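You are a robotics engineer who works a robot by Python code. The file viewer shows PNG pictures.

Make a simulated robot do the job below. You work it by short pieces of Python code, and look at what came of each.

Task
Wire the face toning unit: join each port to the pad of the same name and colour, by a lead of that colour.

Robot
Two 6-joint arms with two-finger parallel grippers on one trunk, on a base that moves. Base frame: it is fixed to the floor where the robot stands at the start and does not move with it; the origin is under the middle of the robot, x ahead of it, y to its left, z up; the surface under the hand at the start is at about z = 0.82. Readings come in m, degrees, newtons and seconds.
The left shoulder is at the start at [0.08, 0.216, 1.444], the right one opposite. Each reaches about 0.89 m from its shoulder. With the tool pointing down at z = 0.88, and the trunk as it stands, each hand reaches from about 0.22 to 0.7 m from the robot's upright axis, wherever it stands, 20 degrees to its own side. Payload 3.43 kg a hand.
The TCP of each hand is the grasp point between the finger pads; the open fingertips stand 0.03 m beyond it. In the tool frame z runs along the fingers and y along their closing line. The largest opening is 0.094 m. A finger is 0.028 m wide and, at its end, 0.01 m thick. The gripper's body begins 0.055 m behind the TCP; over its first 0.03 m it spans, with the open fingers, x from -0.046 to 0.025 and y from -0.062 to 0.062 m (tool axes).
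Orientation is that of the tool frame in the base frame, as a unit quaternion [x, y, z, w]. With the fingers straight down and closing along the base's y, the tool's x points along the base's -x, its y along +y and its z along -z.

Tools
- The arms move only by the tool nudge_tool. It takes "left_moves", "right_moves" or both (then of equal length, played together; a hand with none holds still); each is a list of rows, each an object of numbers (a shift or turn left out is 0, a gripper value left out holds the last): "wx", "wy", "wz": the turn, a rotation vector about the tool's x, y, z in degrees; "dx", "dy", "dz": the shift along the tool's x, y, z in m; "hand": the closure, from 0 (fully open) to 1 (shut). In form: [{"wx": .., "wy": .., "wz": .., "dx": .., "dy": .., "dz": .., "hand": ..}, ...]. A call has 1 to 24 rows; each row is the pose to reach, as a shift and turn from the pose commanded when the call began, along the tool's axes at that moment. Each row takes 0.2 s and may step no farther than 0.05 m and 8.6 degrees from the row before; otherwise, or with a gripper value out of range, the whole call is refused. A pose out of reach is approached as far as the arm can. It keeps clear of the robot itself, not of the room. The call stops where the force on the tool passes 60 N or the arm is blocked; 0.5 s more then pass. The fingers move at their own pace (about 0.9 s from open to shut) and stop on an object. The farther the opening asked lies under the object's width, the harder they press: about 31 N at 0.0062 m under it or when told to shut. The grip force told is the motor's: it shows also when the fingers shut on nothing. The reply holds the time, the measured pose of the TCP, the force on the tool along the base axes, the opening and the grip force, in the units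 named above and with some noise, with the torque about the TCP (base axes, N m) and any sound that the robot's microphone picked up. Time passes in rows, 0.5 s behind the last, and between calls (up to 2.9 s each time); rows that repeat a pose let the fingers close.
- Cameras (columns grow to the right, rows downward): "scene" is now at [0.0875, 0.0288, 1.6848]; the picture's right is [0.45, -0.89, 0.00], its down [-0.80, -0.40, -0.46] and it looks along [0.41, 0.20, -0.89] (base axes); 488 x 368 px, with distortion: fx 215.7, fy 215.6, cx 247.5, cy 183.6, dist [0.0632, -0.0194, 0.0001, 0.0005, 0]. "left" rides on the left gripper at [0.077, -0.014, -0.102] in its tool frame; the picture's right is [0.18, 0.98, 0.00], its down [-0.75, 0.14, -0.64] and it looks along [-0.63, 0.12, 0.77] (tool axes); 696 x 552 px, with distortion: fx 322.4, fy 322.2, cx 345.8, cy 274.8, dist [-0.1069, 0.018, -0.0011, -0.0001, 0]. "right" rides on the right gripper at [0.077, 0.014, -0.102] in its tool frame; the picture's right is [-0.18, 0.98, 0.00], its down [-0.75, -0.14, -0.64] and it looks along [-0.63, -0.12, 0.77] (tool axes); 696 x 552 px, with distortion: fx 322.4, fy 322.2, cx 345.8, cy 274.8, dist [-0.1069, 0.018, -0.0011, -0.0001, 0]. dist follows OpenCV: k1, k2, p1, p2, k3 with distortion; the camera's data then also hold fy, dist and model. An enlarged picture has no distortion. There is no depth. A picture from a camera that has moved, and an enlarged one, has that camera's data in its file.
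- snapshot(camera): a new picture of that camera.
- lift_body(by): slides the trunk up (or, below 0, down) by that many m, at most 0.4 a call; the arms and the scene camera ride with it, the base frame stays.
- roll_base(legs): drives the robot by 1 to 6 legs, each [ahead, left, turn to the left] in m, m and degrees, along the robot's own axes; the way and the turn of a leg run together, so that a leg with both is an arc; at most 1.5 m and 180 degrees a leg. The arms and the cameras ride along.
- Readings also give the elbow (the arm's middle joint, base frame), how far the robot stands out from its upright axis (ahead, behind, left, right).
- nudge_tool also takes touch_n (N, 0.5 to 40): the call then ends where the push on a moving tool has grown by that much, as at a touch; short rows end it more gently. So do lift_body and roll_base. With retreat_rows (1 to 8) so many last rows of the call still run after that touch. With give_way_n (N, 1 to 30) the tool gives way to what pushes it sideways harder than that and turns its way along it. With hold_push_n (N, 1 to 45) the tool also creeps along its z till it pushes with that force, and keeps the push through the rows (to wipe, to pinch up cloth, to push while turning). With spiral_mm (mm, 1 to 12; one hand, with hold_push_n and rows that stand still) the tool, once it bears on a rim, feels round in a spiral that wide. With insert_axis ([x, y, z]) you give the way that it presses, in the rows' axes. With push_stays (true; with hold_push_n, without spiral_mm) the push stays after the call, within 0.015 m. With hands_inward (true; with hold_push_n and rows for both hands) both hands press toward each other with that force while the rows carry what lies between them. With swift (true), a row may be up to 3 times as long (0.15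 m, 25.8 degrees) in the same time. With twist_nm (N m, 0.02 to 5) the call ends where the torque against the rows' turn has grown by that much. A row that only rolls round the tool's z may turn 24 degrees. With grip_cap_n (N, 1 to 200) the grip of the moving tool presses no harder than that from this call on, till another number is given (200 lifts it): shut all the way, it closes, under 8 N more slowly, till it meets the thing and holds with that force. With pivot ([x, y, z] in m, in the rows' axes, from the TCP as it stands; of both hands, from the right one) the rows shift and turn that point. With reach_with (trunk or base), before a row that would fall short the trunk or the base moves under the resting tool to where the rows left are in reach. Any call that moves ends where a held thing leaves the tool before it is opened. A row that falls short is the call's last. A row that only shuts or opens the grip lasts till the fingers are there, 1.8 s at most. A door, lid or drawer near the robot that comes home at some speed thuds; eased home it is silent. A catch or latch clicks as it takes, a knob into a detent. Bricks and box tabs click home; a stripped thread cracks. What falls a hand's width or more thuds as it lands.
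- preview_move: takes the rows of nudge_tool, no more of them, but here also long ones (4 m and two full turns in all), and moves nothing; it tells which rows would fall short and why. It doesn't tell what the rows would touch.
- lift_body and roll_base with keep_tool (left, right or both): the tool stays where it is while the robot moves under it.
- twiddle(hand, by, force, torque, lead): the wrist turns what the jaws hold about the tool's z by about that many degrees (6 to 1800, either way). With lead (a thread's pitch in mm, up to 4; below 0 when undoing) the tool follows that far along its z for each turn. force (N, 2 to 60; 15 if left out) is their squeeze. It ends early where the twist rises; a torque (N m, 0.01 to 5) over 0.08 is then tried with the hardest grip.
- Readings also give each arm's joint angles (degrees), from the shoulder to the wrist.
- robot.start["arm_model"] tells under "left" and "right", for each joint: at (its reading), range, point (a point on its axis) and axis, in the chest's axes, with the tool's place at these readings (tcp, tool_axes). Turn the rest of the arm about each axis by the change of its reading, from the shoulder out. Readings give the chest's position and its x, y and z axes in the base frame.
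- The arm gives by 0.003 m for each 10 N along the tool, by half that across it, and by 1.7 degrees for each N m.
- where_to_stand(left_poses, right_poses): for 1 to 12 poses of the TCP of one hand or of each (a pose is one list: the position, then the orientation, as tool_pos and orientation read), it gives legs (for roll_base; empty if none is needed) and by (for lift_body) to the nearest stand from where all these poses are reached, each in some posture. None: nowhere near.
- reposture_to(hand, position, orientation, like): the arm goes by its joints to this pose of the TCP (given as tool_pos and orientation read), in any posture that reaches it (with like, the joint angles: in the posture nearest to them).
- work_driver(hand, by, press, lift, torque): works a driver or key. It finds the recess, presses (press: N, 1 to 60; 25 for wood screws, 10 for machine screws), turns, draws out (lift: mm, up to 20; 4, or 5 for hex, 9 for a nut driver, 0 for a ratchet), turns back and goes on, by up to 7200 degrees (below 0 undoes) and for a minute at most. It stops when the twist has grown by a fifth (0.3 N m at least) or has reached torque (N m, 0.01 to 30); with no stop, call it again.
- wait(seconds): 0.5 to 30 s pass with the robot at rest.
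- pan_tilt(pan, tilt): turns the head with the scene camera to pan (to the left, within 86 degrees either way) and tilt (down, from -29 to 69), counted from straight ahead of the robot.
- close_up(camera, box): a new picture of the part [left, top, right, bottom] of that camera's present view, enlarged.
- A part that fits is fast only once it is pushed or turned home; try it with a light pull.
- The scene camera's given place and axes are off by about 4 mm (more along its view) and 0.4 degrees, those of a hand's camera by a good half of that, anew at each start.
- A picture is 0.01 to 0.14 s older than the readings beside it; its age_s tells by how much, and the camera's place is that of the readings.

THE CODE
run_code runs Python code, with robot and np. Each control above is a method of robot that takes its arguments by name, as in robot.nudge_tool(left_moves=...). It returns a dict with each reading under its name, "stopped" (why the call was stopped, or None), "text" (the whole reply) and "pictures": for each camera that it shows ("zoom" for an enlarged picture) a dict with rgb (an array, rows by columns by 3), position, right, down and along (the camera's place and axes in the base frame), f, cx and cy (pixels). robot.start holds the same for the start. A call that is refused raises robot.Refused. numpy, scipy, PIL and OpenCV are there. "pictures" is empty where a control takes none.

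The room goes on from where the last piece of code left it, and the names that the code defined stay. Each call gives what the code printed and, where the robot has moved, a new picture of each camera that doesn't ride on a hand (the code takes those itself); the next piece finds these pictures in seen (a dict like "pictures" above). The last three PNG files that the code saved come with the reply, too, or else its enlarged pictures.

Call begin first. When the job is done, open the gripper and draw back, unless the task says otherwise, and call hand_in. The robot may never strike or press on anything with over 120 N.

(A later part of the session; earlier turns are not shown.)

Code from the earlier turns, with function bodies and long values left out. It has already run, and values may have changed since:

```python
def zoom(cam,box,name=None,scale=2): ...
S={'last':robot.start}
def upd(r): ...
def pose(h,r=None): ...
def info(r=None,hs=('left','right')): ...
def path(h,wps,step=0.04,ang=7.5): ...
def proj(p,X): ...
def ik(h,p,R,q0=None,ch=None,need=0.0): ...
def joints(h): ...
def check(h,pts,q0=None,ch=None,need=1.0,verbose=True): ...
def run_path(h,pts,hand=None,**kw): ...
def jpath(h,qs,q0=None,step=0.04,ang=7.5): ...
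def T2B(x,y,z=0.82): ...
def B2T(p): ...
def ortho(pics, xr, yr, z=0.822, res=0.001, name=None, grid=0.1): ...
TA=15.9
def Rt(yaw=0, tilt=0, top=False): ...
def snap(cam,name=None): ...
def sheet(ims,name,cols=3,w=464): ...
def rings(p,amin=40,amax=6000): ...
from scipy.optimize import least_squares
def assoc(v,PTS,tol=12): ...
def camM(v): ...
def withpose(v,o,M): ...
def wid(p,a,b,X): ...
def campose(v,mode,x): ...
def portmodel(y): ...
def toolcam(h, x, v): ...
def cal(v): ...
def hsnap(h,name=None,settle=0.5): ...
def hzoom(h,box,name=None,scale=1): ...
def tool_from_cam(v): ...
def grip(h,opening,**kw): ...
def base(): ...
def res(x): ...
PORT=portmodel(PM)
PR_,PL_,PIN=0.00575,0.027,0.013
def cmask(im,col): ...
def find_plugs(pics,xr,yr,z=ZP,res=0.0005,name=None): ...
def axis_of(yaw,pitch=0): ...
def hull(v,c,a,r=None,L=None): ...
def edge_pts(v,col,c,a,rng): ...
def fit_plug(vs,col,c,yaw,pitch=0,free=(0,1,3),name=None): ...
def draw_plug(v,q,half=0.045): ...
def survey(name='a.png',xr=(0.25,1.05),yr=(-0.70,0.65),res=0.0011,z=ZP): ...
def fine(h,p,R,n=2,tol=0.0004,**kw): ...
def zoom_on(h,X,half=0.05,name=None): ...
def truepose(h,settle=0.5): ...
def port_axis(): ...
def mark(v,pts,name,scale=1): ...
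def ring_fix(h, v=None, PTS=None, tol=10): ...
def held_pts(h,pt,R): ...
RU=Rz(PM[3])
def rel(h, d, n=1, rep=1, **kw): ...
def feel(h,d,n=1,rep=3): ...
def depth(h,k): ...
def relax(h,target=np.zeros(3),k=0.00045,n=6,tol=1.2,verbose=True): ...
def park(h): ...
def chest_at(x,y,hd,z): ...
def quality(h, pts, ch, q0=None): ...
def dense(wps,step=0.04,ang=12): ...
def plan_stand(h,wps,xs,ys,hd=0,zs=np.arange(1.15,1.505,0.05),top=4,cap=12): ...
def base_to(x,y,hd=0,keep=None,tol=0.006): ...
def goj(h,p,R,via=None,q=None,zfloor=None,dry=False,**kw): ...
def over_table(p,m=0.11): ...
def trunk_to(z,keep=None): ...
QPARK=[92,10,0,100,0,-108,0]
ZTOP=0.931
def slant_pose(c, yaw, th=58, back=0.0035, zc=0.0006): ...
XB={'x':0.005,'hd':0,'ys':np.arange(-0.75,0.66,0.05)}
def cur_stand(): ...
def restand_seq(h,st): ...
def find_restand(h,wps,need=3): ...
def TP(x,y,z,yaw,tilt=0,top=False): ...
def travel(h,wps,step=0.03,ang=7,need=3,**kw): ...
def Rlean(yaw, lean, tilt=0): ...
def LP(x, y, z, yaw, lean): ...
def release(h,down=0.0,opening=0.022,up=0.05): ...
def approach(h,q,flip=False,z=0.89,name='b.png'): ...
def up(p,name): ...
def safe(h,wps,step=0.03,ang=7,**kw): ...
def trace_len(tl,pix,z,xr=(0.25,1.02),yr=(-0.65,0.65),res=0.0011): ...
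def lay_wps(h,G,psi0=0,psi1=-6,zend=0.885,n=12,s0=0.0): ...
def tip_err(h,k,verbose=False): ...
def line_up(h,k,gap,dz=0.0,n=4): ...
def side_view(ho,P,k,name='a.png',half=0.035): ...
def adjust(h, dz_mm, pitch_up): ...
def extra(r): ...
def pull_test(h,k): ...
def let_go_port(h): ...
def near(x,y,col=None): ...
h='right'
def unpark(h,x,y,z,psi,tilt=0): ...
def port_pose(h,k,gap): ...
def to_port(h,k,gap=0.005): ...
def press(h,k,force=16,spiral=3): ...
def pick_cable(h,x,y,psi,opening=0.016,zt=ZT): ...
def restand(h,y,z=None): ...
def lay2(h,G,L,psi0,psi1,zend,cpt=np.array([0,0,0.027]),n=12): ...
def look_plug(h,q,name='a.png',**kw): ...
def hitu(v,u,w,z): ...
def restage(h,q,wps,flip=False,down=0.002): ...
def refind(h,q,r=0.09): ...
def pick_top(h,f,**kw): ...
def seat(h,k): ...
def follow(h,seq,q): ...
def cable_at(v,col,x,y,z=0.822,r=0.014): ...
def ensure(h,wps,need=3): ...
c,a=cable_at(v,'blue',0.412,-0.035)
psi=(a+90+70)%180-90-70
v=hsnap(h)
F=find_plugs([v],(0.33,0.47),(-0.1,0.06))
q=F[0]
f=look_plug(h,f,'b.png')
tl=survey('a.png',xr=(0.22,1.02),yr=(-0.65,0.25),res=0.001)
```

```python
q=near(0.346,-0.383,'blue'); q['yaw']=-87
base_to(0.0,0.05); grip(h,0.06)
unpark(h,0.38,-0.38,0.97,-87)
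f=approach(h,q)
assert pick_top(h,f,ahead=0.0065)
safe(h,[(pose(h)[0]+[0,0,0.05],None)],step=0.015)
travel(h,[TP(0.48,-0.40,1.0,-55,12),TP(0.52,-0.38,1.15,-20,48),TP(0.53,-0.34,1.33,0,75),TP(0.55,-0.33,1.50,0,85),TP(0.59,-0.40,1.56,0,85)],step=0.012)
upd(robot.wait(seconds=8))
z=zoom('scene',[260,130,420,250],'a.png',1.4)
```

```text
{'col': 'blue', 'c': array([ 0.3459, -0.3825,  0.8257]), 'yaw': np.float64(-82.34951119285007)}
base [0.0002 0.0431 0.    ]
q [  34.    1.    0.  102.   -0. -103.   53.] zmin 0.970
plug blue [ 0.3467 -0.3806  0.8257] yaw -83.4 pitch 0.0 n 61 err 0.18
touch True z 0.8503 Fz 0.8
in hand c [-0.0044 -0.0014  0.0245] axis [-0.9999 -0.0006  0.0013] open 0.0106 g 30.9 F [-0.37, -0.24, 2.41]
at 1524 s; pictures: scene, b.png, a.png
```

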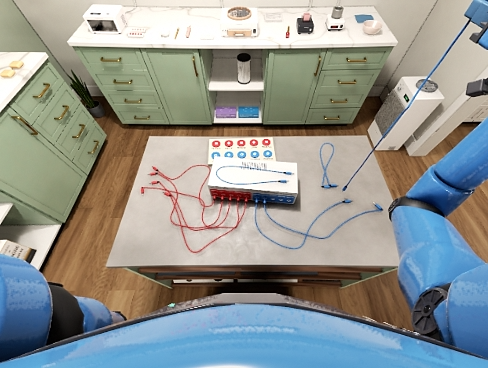

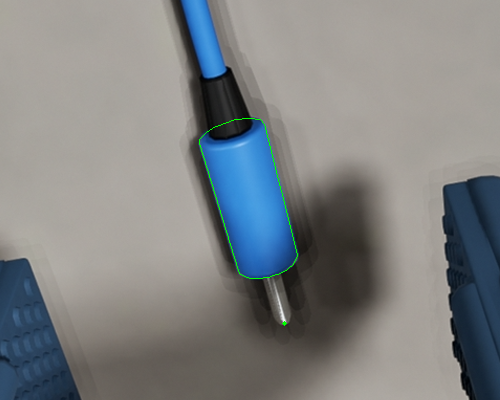

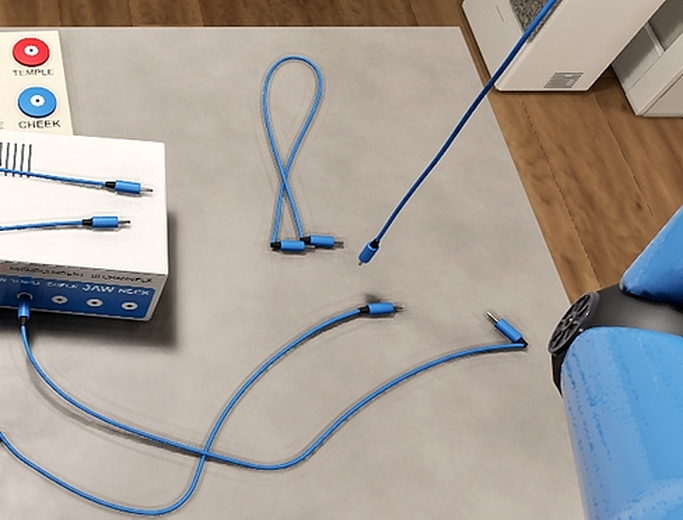

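```python
travel(h,[TP(0.63,-0.54,1.55,0,85)],step=0.006)
upd(robot.wait(seconds=8))
W=lay_wps(h,[(0.655,-0.545),(0.62,-0.45),(0.58,-0.35),(0.50,-0.27),(0.43,-0.19),(0.44,-0.11),(0.52,-0.078)])
travel(h,W[:3],step=0.008); travel(h,W[3:],step=0.015)
k=7; P=to_port(h,k)
seat(h,k)
park(h); base_to(0.0,-0.12)
tl=survey('a.png',xr=(0.25,1.02),yr=(-0.65,0.25),res=0.001)
PLG=find_plugs(tl,(0.3,1.0),(-0.66,0.25),res=0.0007)
```

```text
ground length 0.607
restand y 0.35 z 1.50 margin 20 for 10 of 10 wps
base [ 0.0025  0.3496 -0.3   ]
 tip [-19.1  -1.4   0.2] rings 1 fix [ 0.3 -0.6  0.7]
 tip [-5.2  1.5  0.5] rings 1 fix [-0.1 -1.3  0.8]
 tip [-4.8 -0.7 -0.1] rings 1 fix [ 0.6 -0.6  1. ]
 tip [-4.9  0.4 -0.3] rings 1 fix [ 0.3 -0.3  0.5]
['the right tool went since the first touch: [0.0126, 0.002, 0.001]', 'heard: snap', 'stops so far: 1', 'stopped in row 6 (right hand): it sank and bears again, or is held from two sides; the commanded pose is now the measured one'] [-5.9, -2.2, 3.2]
depth [14.3  0.1  0.7] 1 fix [-0.8 -1.   0.2]
pull 3.5 N, depth 14.3 -> 14.0 ['stops so far: 1']
base [ 0.0045 -0.1123  0.2   ]
at 1590 s; pictures: scene, b.png, a.png
```

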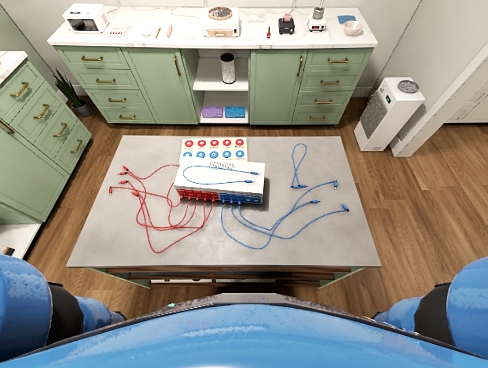

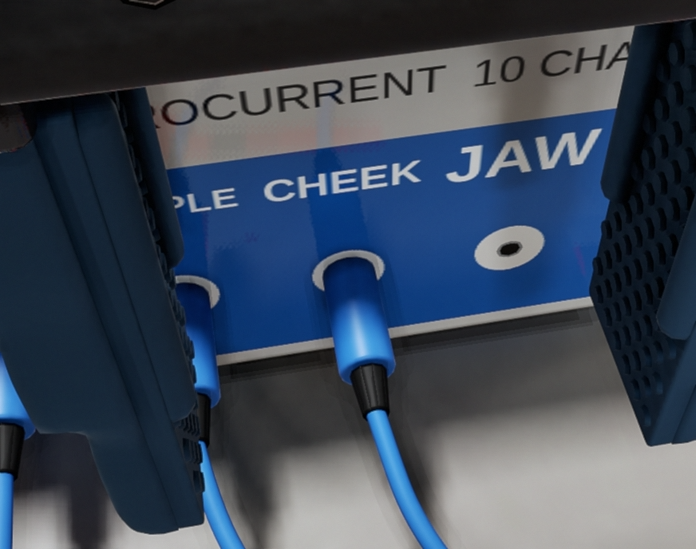

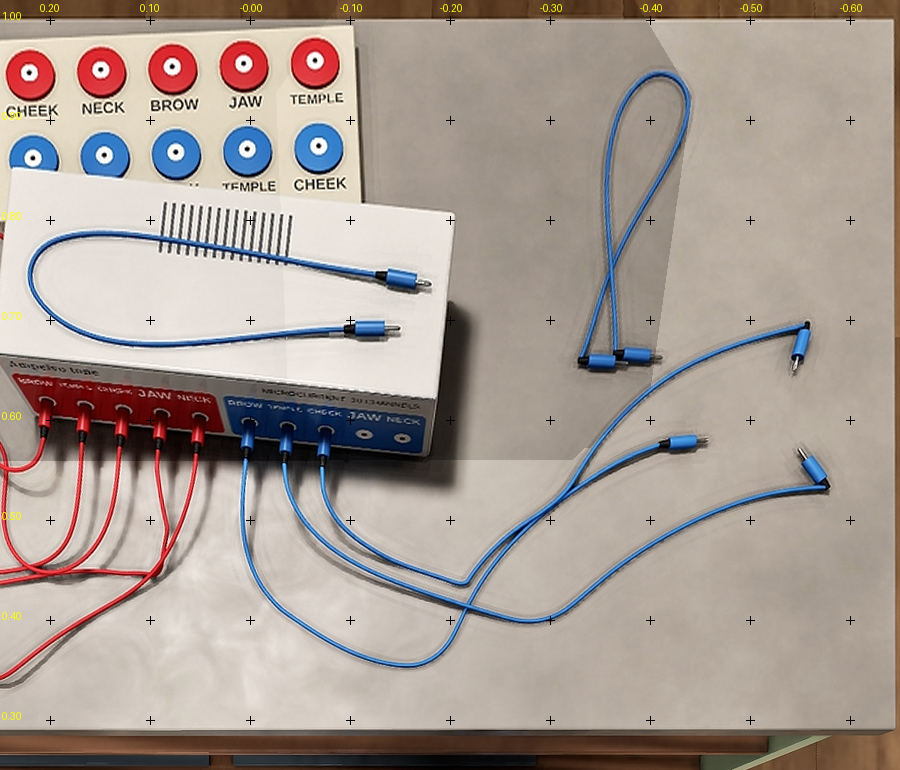

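```python
grip(h,0.06)
unpark(h,0.56,-0.34,0.99,-10)
travel(h,[TP(0.68,-0.345,0.90,-14)])
v=hsnap(h); ortho([v],(0.62,0.78),(-0.44,-0.28),z=0.824,res=0.0003,name='a.png',grid=0.02)
c,a=cable_at(v,'blue',0.685,-0.338,r=0.009); psi=(a+90)%180-90
ensure(h,[TP(c[0],c[1],0.845,psi),TP(c[0]+0.025,c[1]+0.06,0.85,psi)])
pick_cable(h,c[0],c[1],psi,opening=0.013)
rel(h,[0,0,0.002],rep=0)
travel(h,[TP(c[0]+0.005,c[1]+0.03,0.853,psi),TP(c[0]+0.02,c[1]+0.065,0.853,psi-5)],step=0.008)
release(h,0.0,opening=0.02,up=0.03)
grip(h,0.094); travel(h,[TP(0.67,-0.35,0.92,-60)])
upd(robot.wait(seconds=3))
v=hsnap(h); up(v,'r.png'); F=find_plugs([v],(0.6,0.76),(-0.45,-0.24)); print(F)
```

```text
q [   1.   20.    0.   81.   -0. -101.    9.] zmin 0.990
restand y -0.11 z 1.40 margin 16 for 1 of 1 wps
cable at [ 0.6852 -0.3392] dir 161 width 4.0 mm
restand 0.04999999999999982 1.25 14.063213417886217
base [-0.003   0.0527  0.2   ]
touch True z 0.8501
open 0.0028
[{'col': 'blue', 'c': array([ 0.6744, -0.2819,  0.8257]), 'yaw': np.float64(-109.09955546590093)}, {'col': 'blue', 'c': array([ 0.6658, -0.3874,  0.8257]), 'yaw': np.float64(-94.88794093069451)}]
at 1629 s; pictures: scene, a.png, r.png
```

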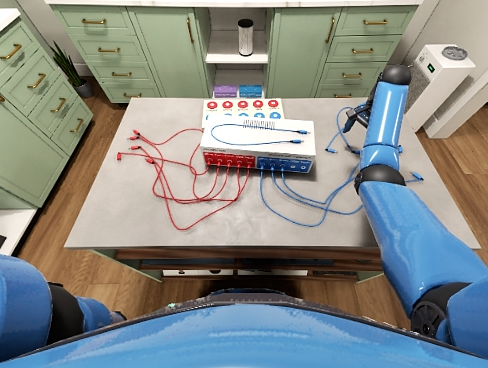

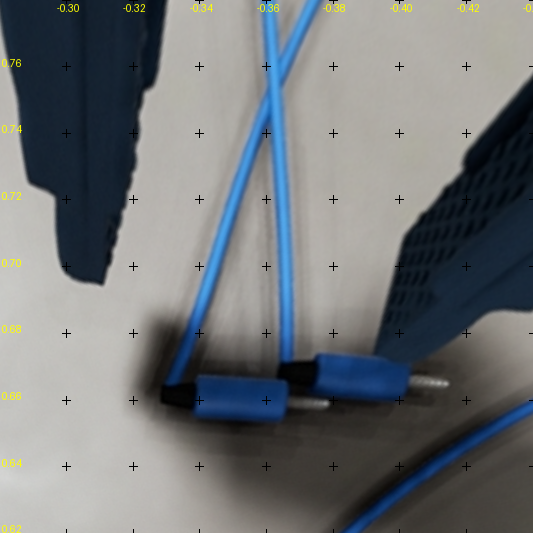

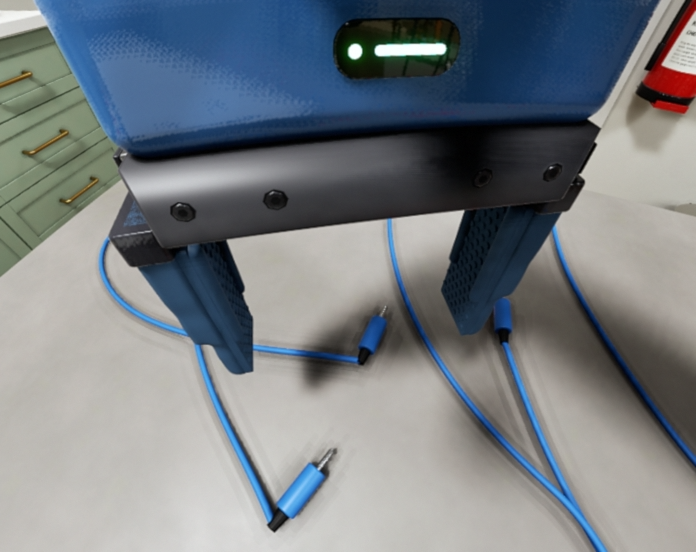

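```python
def tip_err(h,k,verbose=False):
    v=hsnap(h,settle=0); v['rings']=rings(v); obs=assoc(v,PORT,8) if len(v['rings']) else []; o,M=camM(v); d0=RU@np.array([0.5,-0.7,0.3])
    def res(x):
        w=withpose(v,o+x/1000,M); return np.r_[np.concatenate([(proj(w,PORT[j])-uv)/0.25 for j,uv in obs]),(x-d0)/1.0]
    d=least_squares(res,d0).x/1000 if len(obs)>=1 else d0/1000
    pt,Rr=tool_from_cam(v); P=held_pts(h,pt+d,Rr)
    return RU.T@(P[0]-PORT[k]),len(obs),P,d
f=approach(h,F[1])
assert pick_top(h,f,ahead=0.0045,opening=0.021)
safe(h,[(pose(h)[0]+[0,0,0.04],None)],step=0.012)
trunk_to(1.42)
travel(h,[TP(0.66,-0.39,1.10,-55,25),TP(0.68,-0.39,1.22,-20,58),TP(0.72,-0.42,1.40,0,82),TP(0.73,-0.49,1.555,0,85)],step=0.012)
upd(robot.wait(seconds=10))
W=lay_wps(h,[(0.755,-0.49),(0.72,-0.38),(0.62,-0.30),(0.51,-0.27),(0.44,-0.21),(0.45,-0.14),(0.52,-0.113)])
travel(h,W[:3],step=0.008); travel(h,W[3:],step=0.015)
k=8; P=to_port(h,k)
v=hsnap(h); up(v,'r.png')
```

```text
plug blue [ 0.6665 -0.3848  0.8257] yaw -94.8 pitch 0.0 n 62 err 0.21
touch True z 0.8499 Fz 0.8
in hand c [-0.0045  0.      0.0241] axis [-1.      0.002   0.0002] open 0.0106 g 31.2 F [0.95, -0.14, 1.02]
ground length 0.610
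 tip [-20.3  -0.3  -0.6] rings 0 fix [ 0.5 -0.7  0.3]
 tip [-4.4 -0.1  0.6] rings 0 fix [ 0.5 -0.7  0.3]
 tip [-4.4 -0.1  0.7] rings 0 fix [ 0.5 -0.7  0.3]
 tip [-5.2 -0.7 -0.6] rings 0 fix [ 0.5 -0.7  0.3]
at 1690 s; pictures: scene, b.png, r.png
```

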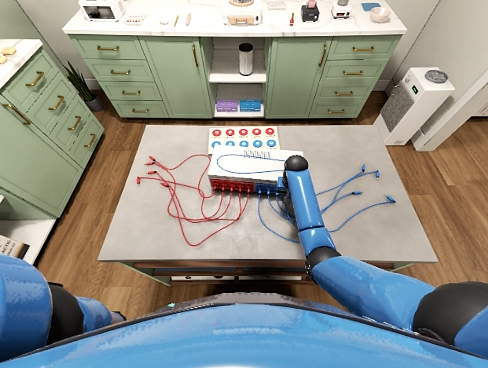

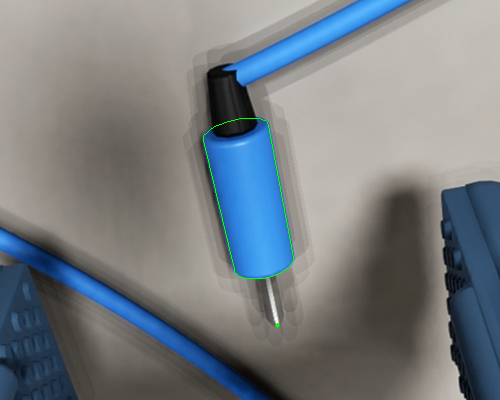

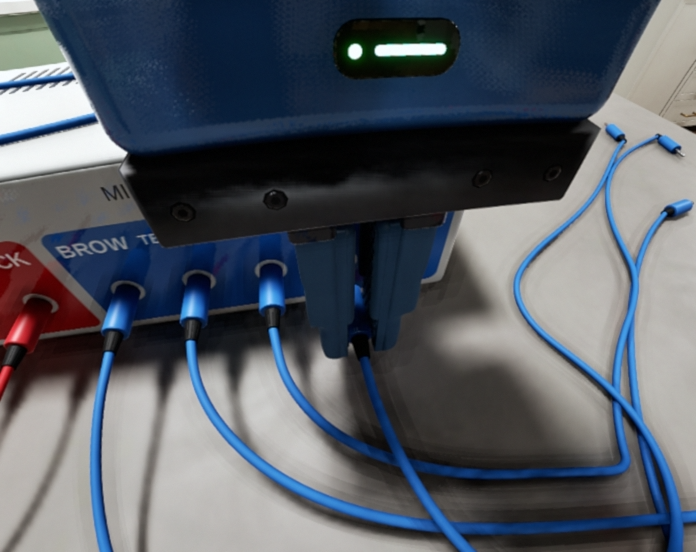

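```python
seat(h,k)
park(h); base_to(0.0,-0.0)
tl=survey('a.png',xr=(0.25,1.02),yr=(-0.65,0.25),res=0.001)
PLG=find_plugs(tl,(0.3,1.0),(-0.66,0.25),res=0.0007)
TOPP=find_plugs(tl,(0.58,0.76),(-0.2,0.0),z=ZTOP+PR_,res=0.0007); print(TOPP)
```

```text
['the right tool went since the first touch: [0.0131, 0.0023, 0.002]', 'heard: snap', 'stops so far: 1', 'stopped in row 6 (right hand): it sank and bears again, or is held from two sides; the commanded pose is now the measured one'] [-3.3, -1.3, 3.9]
depth [14.7 -0.2  0.9] 0 fix [ 0.5 -0.7  0.3]
pull 3.1 N, depth 14.7 -> 14.7 ['stops so far: 1']
base [-0.0016 -0.0054 -0.2   ]
[{'col': 'blue', 'c': array([ 0.7565, -0.0628,  0.9368]), 'yaw': np.float64(89.63672925647164)}, {'col': 'blue', 'c': array([ 0.6648, -0.1466,  0.9368]), 'yaw': np.float64(-99.2261977606412)}, {'col': 'blue', 'c': array([ 0.6214, -0.1193,  0.9368]), 'yaw': np.float64(-90.0)}]
at 1708 s; pictures: scene, b.png, a.png
```

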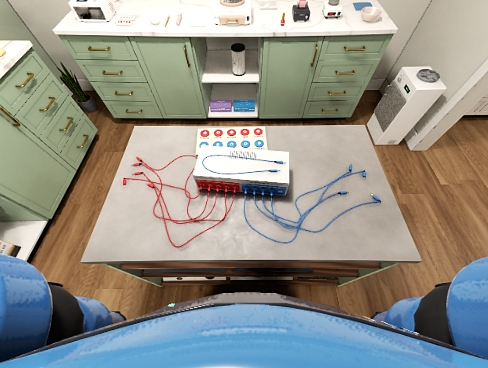

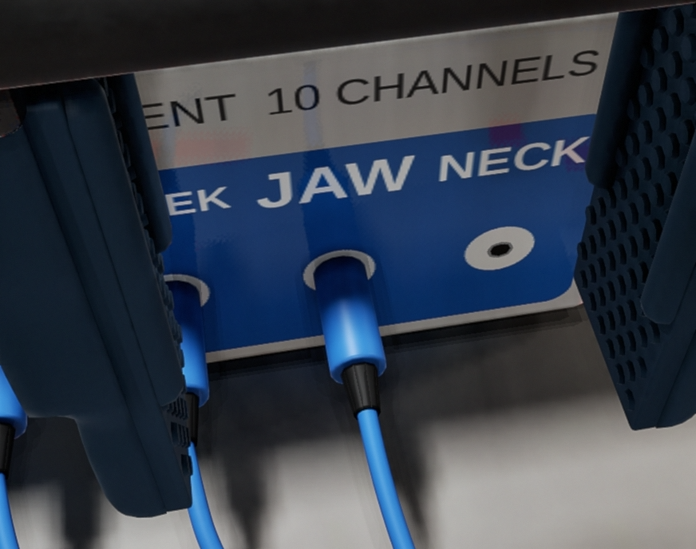

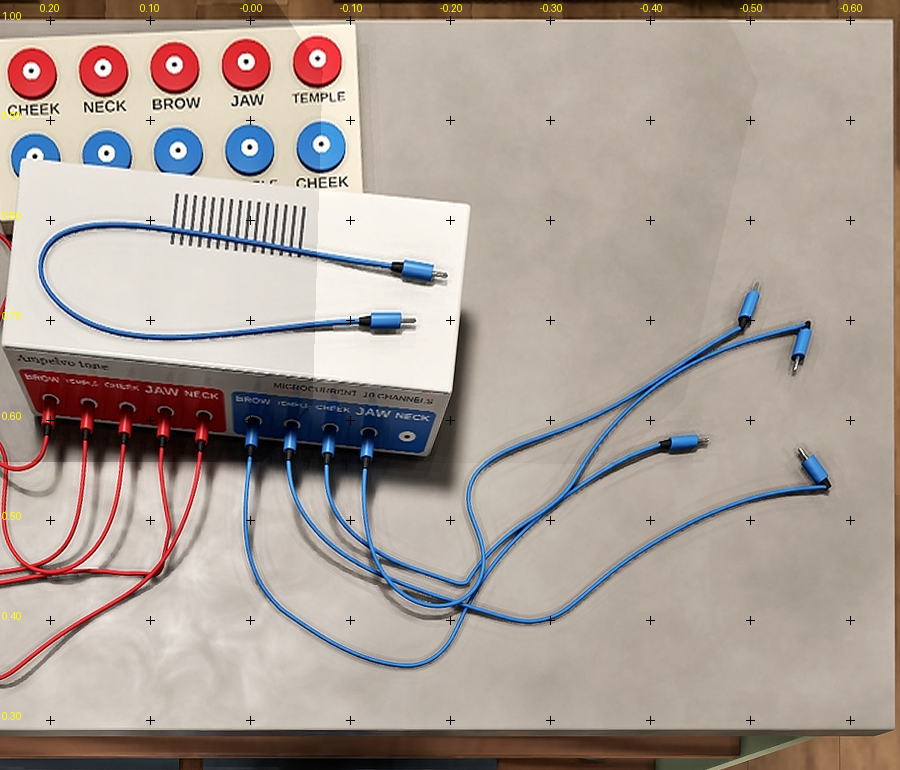

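```python
q=TOPP[2]; grip(h,0.06)
qq=ik(h,*TP(0.62,-0.14,1.03,-90),[0,10,0,100,0,-100,90],need=1); print(qq)
goj(h,*TP(0.62,-0.14,1.03,-90),via=[[30,25,0,88,0,-111,60]],q=qq,zfloor=1.0)
f=approach(h,q)
assert pick_top(h,f,ahead=0.0065,zt=ZTOP)
safe(h,[(pose(h)[0]+[0,0,0.04],None)],step=0.012)
travel(h,[TP(0.64,-0.10,1.15,-50,35),TP(0.66,-0.05,1.30,-15,68),TP(0.67,-0.05,1.50,0,85),TP(0.67,-0.08,1.67,0,85)],step=0.012)
travel(h,[TP(0.77,-0.43,1.66,0,85),TP(0.78,-0.44,1.555,0,85)],step=0.01)
upd(robot.wait(seconds=10))
W=lay_wps(h,[(0.805,-0.44),(0.73,-0.34),(0.61,-0.29),(0.50,-0.30),(0.44,-0.24),(0.45,-0.175),(0.52,-0.15)])
travel(h,W[:3],step=0.008); travel(h,W[3:],step=0.015)
k=9; P=to_port(h,k)
v=hsnap(h); up(v,'r.png')
```

```text
[  -8.7586   35.3061    0.       77.6383   -0.0061 -112.9453   98.6749]
q [  -9.   35.    0.   78.   -0. -113.   99.] zmin 0.941
Traceback (most recent call last):
  File "code116", line 4, in <module>
    goj(h,*TP(0.62,-0.14,1.03,-90),via=[[30,25,0,88,0,-111,60]],q=qq,zfloor=1.0)
    ~~~^^^^^^^^^^^^^^^^^^^^^^^^^^^^^^^^^^^^^^^^^^^^^^^^^^^^^^^^^^^^^^^^^^^^^^^^^
  File "code38", line 21, in goj
    assert zmin>(zfloor or min(p[2],pose(h)[0][2])-0.02)
           ^^^^^^^^^^^^^^^^^^^^^^^^^^^^^^^^^^^^^^^^^^^^^
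AssertionError
at 1708 s; pictures: scene
```

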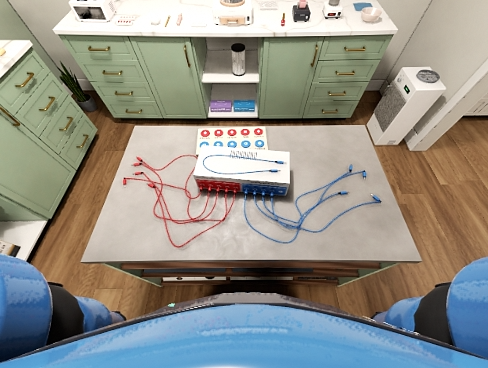

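```python
trunk_to(1.50)
qq=ik(h,*TP(0.62,-0.14,1.04,-90),[0,10,0,100,0,-100,90],need=1); print(qq)
goj(h,*TP(0.62,-0.14,1.04,-90),via=[[30,25,0,85,0,-108,60]],q=qq,zfloor=1.0)
f=approach(h,q)
assert pick_top(h,f,ahead=0.0065,zt=ZTOP)
safe(h,[(pose(h)[0]+[0,0,0.04],None)],step=0.012)
travel(h,[TP(0.64,-0.10,1.15,-50,35),TP(0.66,-0.05,1.30,-15,68),TP(0.67,-0.05,1.50,0,85),TP(0.67,-0.08,1.67,0,85)],step=0.012)
travel(h,[TP(0.77,-0.43,1.66,0,85),TP(0.78,-0.44,1.555,0,85)],step=0.01)
upd(robot.wait(seconds=10))
W=lay_wps(h,[(0.805,-0.44),(0.73,-0.34),(0.61,-0.29),(0.50,-0.30),(0.44,-0.24),(0.45,-0.175),(0.52,-0.15)])
travel(h,W[:3],step=0.008); travel(h,W[3:],step=0.015)
k=9; P=to_port(h,k)
v=hsnap(h); up(v,'r.png')
```

```text
[  -8.7522   32.9868    0.       69.1418    0.0058 -102.1277   98.6783]
q [  -9.   33.    0.   69.    0. -102.   99.] zmin 1.018
plug blue [ 0.6229 -0.117   0.9368] yaw -89.5 pitch 0.0 n 63 err 0.05
touch True z 0.9600 Fz 0.8
in hand c [-0.0068 -0.0013  0.0233] axis [-0.9999  0.0013  0.0015] open 0.0104 g 31.6 F [-0.17, -1.01, 1.29]
ground length 0.606
restand y 0.30 z 1.50 margin 25 for 10 of 10 wps
base [ 0.0073  0.2983 -0.8   ]
 tip [-19.8  -0.9  -1.4] rings 0 fix [ 0.5 -0.7  0.3]
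 tip [-4.9 -0.2  0.1] rings 0 fix [ 0.5 -0.7  0.3]
at 1795 s; pictures: scene, b.png, r.png
```

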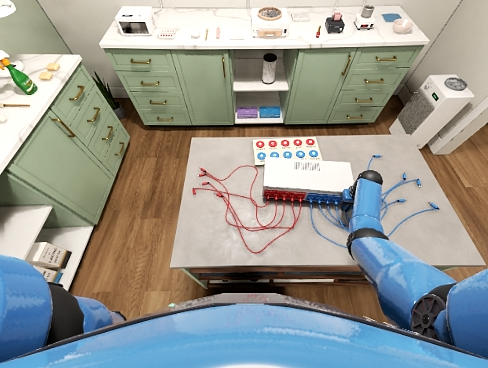

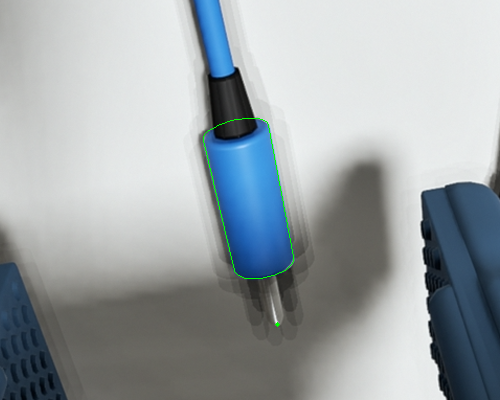

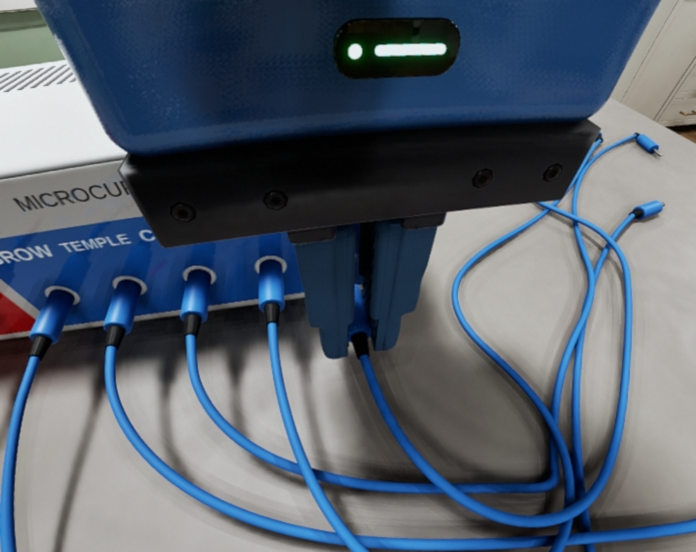

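```python
seat(h,k)
park(h); base_to(0.0,0.0)
tl=survey('a.png',xr=(0.25,1.02),yr=(-0.65,0.65),res=0.001)
PLG=find_plugs(tl,(0.3,1.0),(-0.66,0.62),res=0.0007)
for o in PLG: print(o['col'],o['c'][:2].round(3),round(o['yaw']))
```

```text
['the right tool went since the first touch: [0.0141, 0.0025, 0.0031]', 'heard: snap', 'stops so far: 1', 'stopped in row 6 (right hand): it sank and bears again, or is held from two sides; the commanded pose is now the measured one'] [-5.2, -1.3, 4.0]
depth [15.4 -0.3  0.2] 0 fix [ 0.5 -0.7  0.3]
pull 4.2 N, depth 15.4 -> 15.7 ['stops so far: 1']
base [ 0.    -0.009  0.2  ]
red [0.773 0.613] 153
red [0.771 0.522] 50
red [0.737 0.524] 97
red [0.718 0.459] 58
red [0.711 0.61 ] 1
red [0.685 0.505] 99
red [0.641 0.552] 13
red [0.618 0.428] 76
blue [ 0.848 -0.411] -92
blue [ 0.716 -0.499] -23
blue [ 0.679 -0.551] 161
blue [ 0.653 -0.43 ] 122
blue [ 0.634 -0.402] 123
blue [ 0.579 -0.433] -84
blue [ 0.551 -0.564] 37
at 1814 s; pictures: scene, b.png, a.png
```

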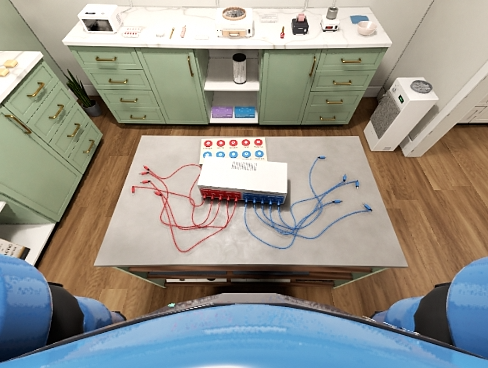

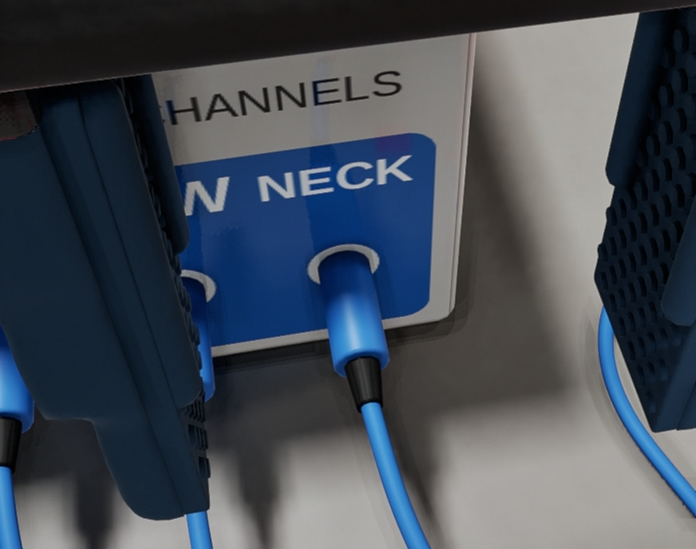

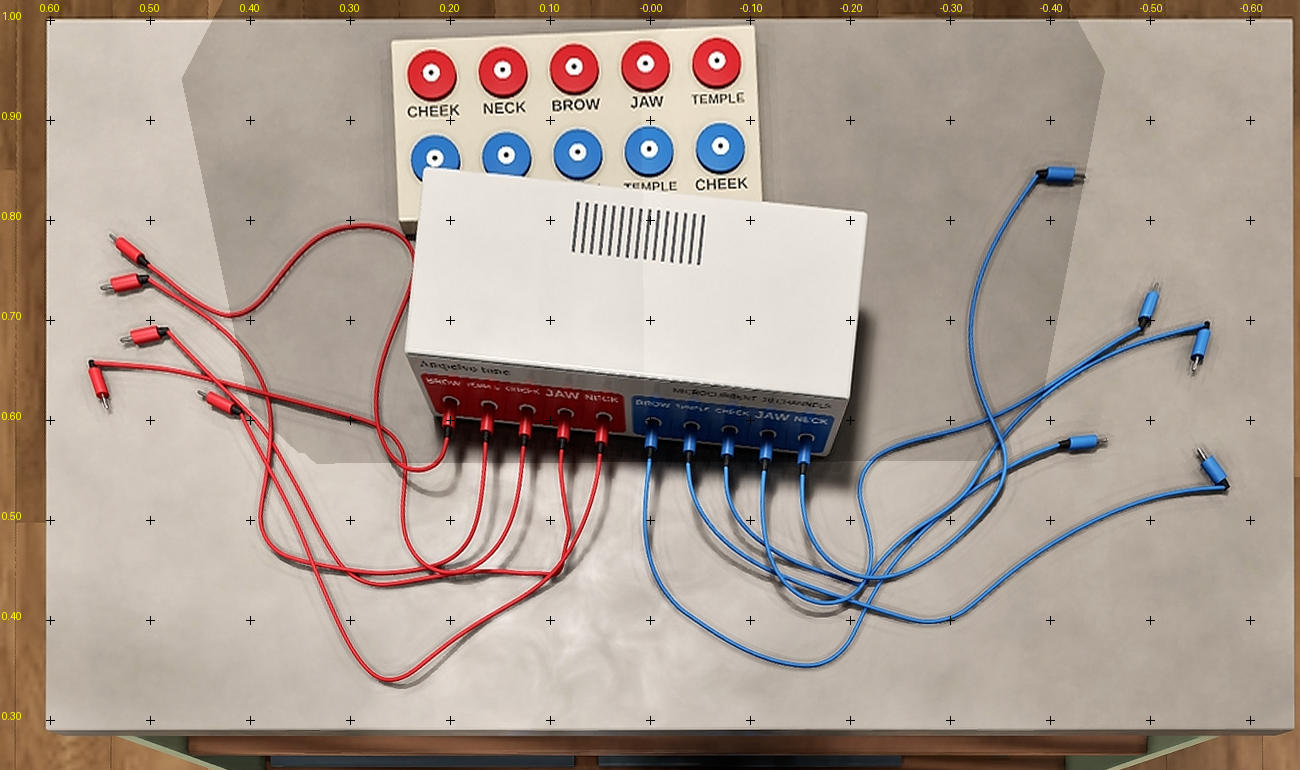

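```python
q=near(0.551,-0.564,'blue'); base_to(0.0,-0.2); grip(h,0.06)
unpark(h,0.53,-0.55,0.99,37)
restage(h,q,[TP(0.57,-0.55,0.89,-30),TP(0.62,-0.50,0.87,-80),TP(0.625,-0.545,0.853,-100)])
upd(robot.wait(seconds=2))
grip(h,0.07); v=hsnap(h); up(v,'r.png')
park(h)
```

```text
{'col': 'blue', 'c': array([ 0.5508, -0.5638,  0.8257]), 'yaw': np.float64(37.306587892984375)}
base [-0.0001 -0.203   0.3   ]
q [  16.   18.    0.   83.   -0. -102.  -53.] zmin 0.990
plug blue [ 0.554  -0.5633  0.8257] yaw 36.3 pitch 0.0 n 59 err 0.11
touch True z 0.8538 Fz 0.7
too high
closing from here
restand y -0.20 z 1.40 margin 17 for 3 of 3 wps
Traceback (most recent call last):
  File "code119", line 7, in <module>
    park(h)
    ~~~~^^^
  File "code34", line 10, in park
    assert z>0.925,z
           ^^^^^^^
AssertionError: 0.9211774953073877
at 1847 s; pictures: scene, b.png, r.png
```

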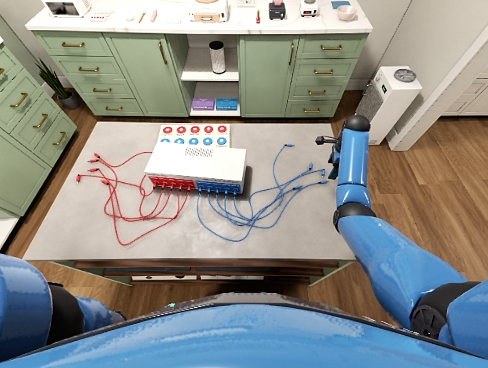

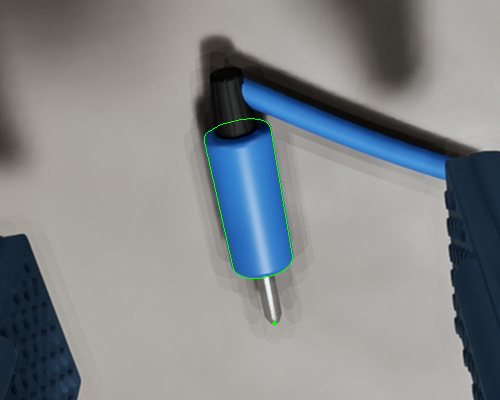

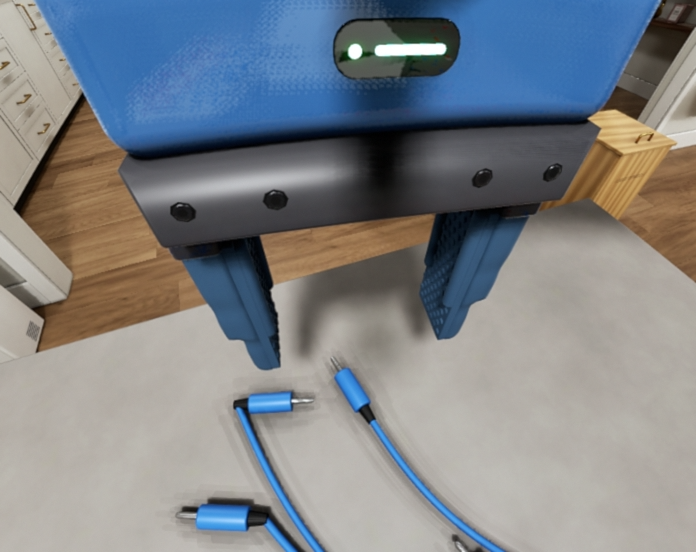

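```python
trunk_to(1.50)
QT=[5,-8,0,128,0,-105,0]
for hh in ('right','left'):
    grip(hh,0.06)
    pts=jpath(hh,[QT]); print(hh,np.array([B2T(a[0]) for a in pts]).min(0),B2T(pts[-1][0])); assert min(a[0][2] for a in pts)>0.97
    run_path(hh,pts)
print(S['last']['stands out'])
base_to(-0.08,0.45)
upd(robot.pan_tilt(pan=35,tilt=45)); m1=snap('scene')
mt=[zoom('scene',[l,t,l+244,t+184]) for l in (0,122,244) for t in (0,92)]
ortho(mt,(-0.2,2.6),(-1.0,2.2),z=0.1,res=0.003,name='a.png',grid=0.2)
ortho(mt,(-0.2,2.6),(-1.0,2.2),z=0.9,res=0.003,name='b.png',grid=0.2)
```

```text
right [ 0.4121 -0.5358  1.0304] [ 0.4121 -0.4472  1.0639]
left [0.1004 0.0421 1.0334] [0.4089 0.0421 1.064 ]
[0.443, 0.364, 0.357, 0.376]
base [-0.08   0.452  0.3  ]
at 1863 s; pictures: scene, a.png, b.png
```

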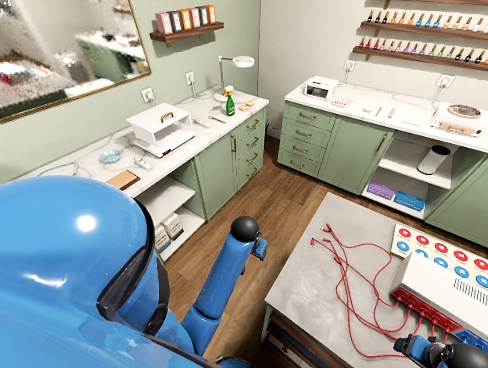

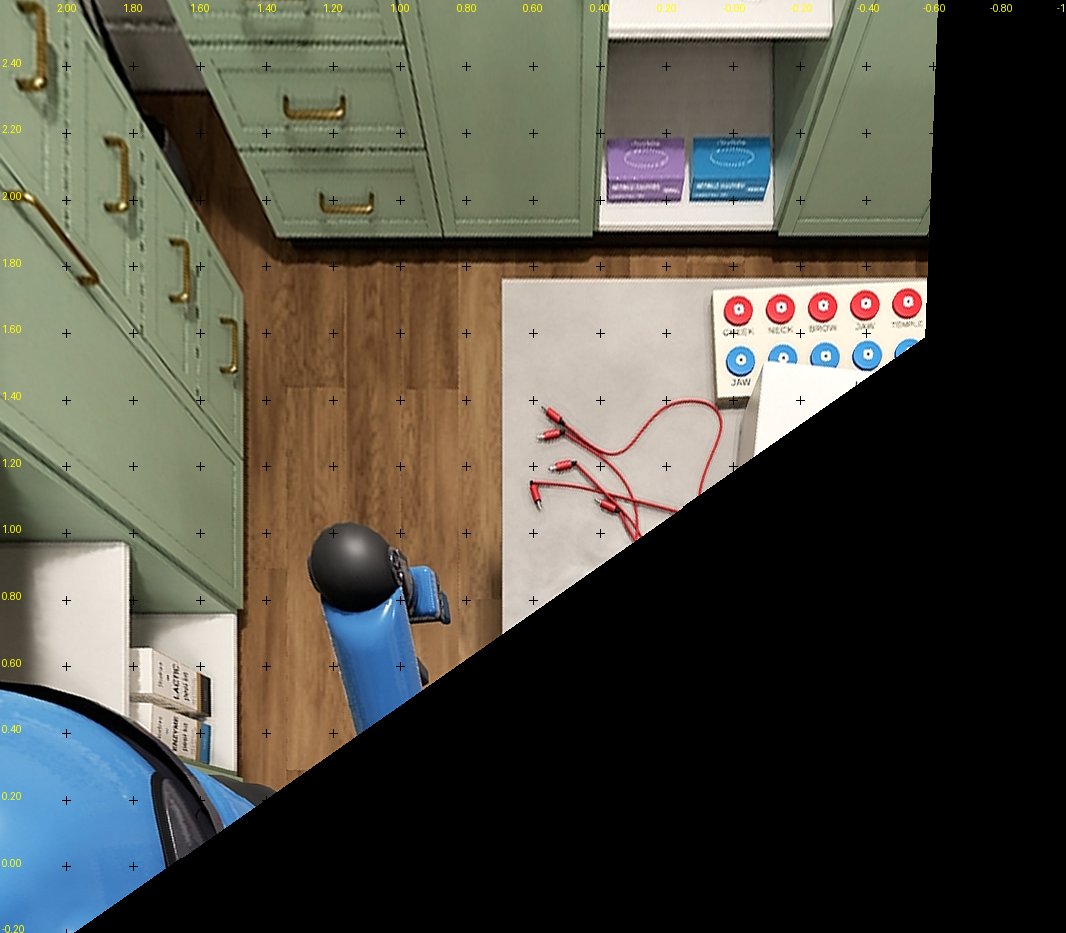

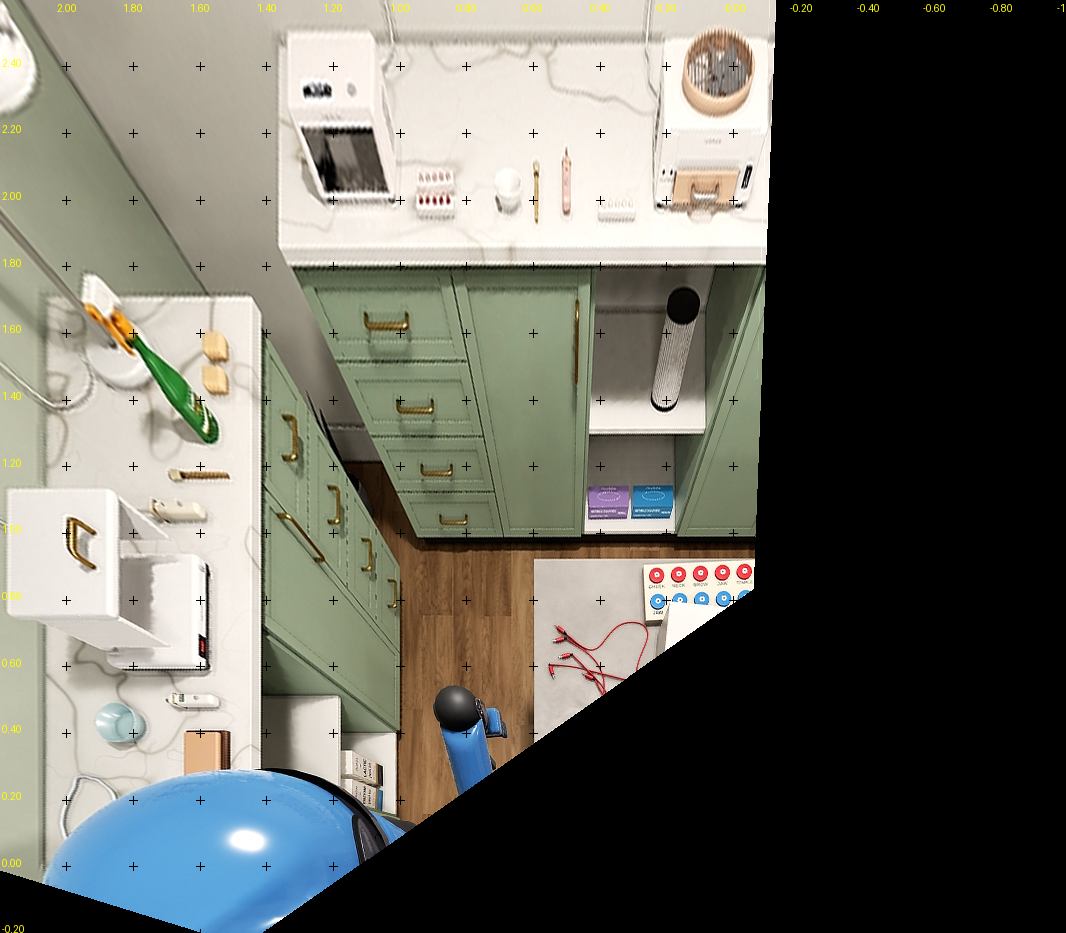

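```python
upd(robot.pan_tilt(pan=0,tilt=58))
def base():
    x,y,hd=S['last']['robot x, y, heading']; t=B2T([x,y,0]); return np.array([t[0],t[1],(hd-TA+90)%360-90])
def drive(*a):
    r=base_to(*a)
    if r and r['stopped']: raise RuntimeError('base stopped')
drive(-0.08,1.0,0)
drive(-0.08,1.0,-89)
drive(0.6,1.0,-89)
info()
```

```text
base [-0.0761  0.9862 -0.6   ]
base [ -0.0718   0.9924 -88.1   ]
base [  0.6043   1.0004 -88.6   ]
t=1876.7 stopped=None
 left p=[0.6608, 0.8105, 1.0653] q=[0.549, 0.825, -0.073, 0.109] F=[0.0, 0.2, 0.3] M=[-0.02, -0.02, 0.01] open=0.0597 g=0.1 j=[4.8, -7.8, 0.0, 128.0, 0.0, -105.2, 0.5]
 right p=[0.1982, 0.6644, 1.0643] q=[0.621, 0.772, -0.082, 0.104] F=[-0.4, 0.3, -0.8] M=[0.02, 0.0, -0.03] open=0.0603 g=0.0 j=[4.7, -8.1, 0.0, 128.4, -0.1, -105.0, 0.5]
at 1877 s; pictures: scene
```

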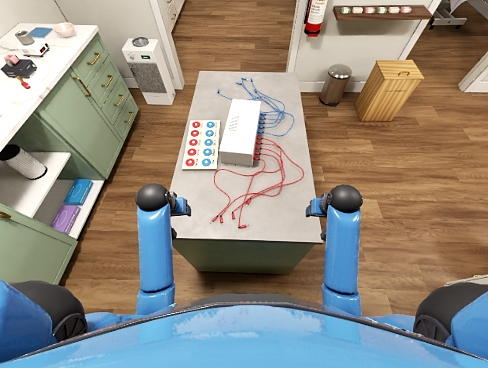

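```python
drive(1.42,1.0,-90)
drive(1.42,1.0,180)
drive(1.40,0.05,180)
XB.update(x=1.315,hd=180,ys=np.arange(-0.7,0.71,0.05))
drive(1.33,0.05,180)
for hh in ('right','left'):
    pts=jpath(hh,[[50,5,0,112,0,-108,0],QPARK]); assert min(a[0][2] for a in pts)>0.99
    run_path(hh,pts)
upd(robot.pan_tilt(pan=0,tilt=62))
tl=survey('a.png',xr=(0.3,1.02),yr=(-0.65,0.65),res=0.001)
```

```text
base [  1.4355   0.999  -89.6   ]
base [  1.4286   1.0073 181.5   ]
base [  1.3921   0.0728 180.9   ]
base [  1.3272   0.0462 180.    ]
at 1902 s; pictures: scene, a.png
```

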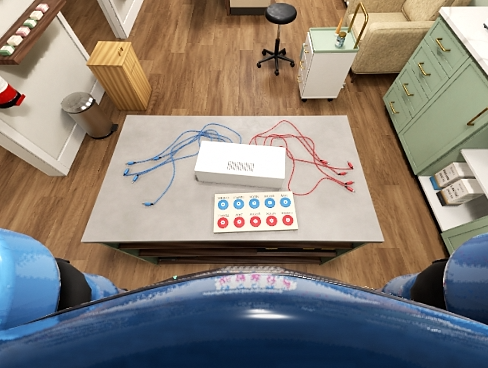

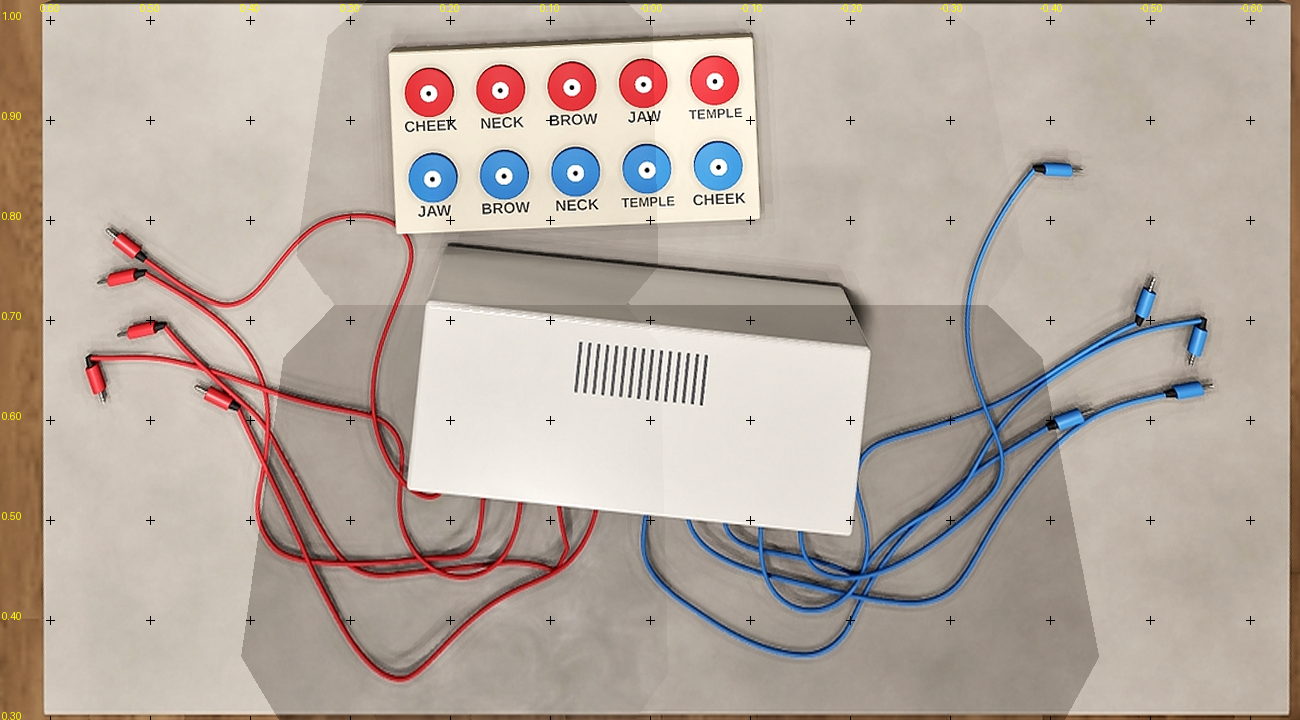

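```python
h='right'; drive(1.32,-0.15,180); grip(h,0.094)
unpark(h,0.90,0.07,0.99,180)
PV=[]
for (x,y,z),psi,tilt in [((0.88,0.07,0.99),180,0),((0.88,0.17,0.94),180,10),((0.88,-0.02,0.94),180,10),((0.87,0.05,0.93),140,15),((0.87,0.09,0.93),220,15),((0.88,0.07,0.91),180,30),((0.84,0.07,0.97),180,-5),((0.87,0.14,0.95),110,5),((0.87,0.0,0.95),250,5)]:
    pts=path(h,[TP(x,y,z,psi,tilt)])
    if check(h,pts) is None: print('skip',x,y,z,psi); continue
    run_path(h,pts); upd(robot.wait(seconds=0.7)); PV.append(snap(h))
for v in PV: v['rings']=rings(v); print(len(v['rings']),end=' ')
sheet([v['rgb'][::-1,::-1] for v in PV],'a.png',w=420)
```

```text
base [  1.3252  -0.1495 180.    ]
q [   0.   -1.    0.  109.    0. -107.   -0.] zmin 0.990
9 6 7 6 6 6 7 5 4
at 1935 s; pictures: scene, a.png
```

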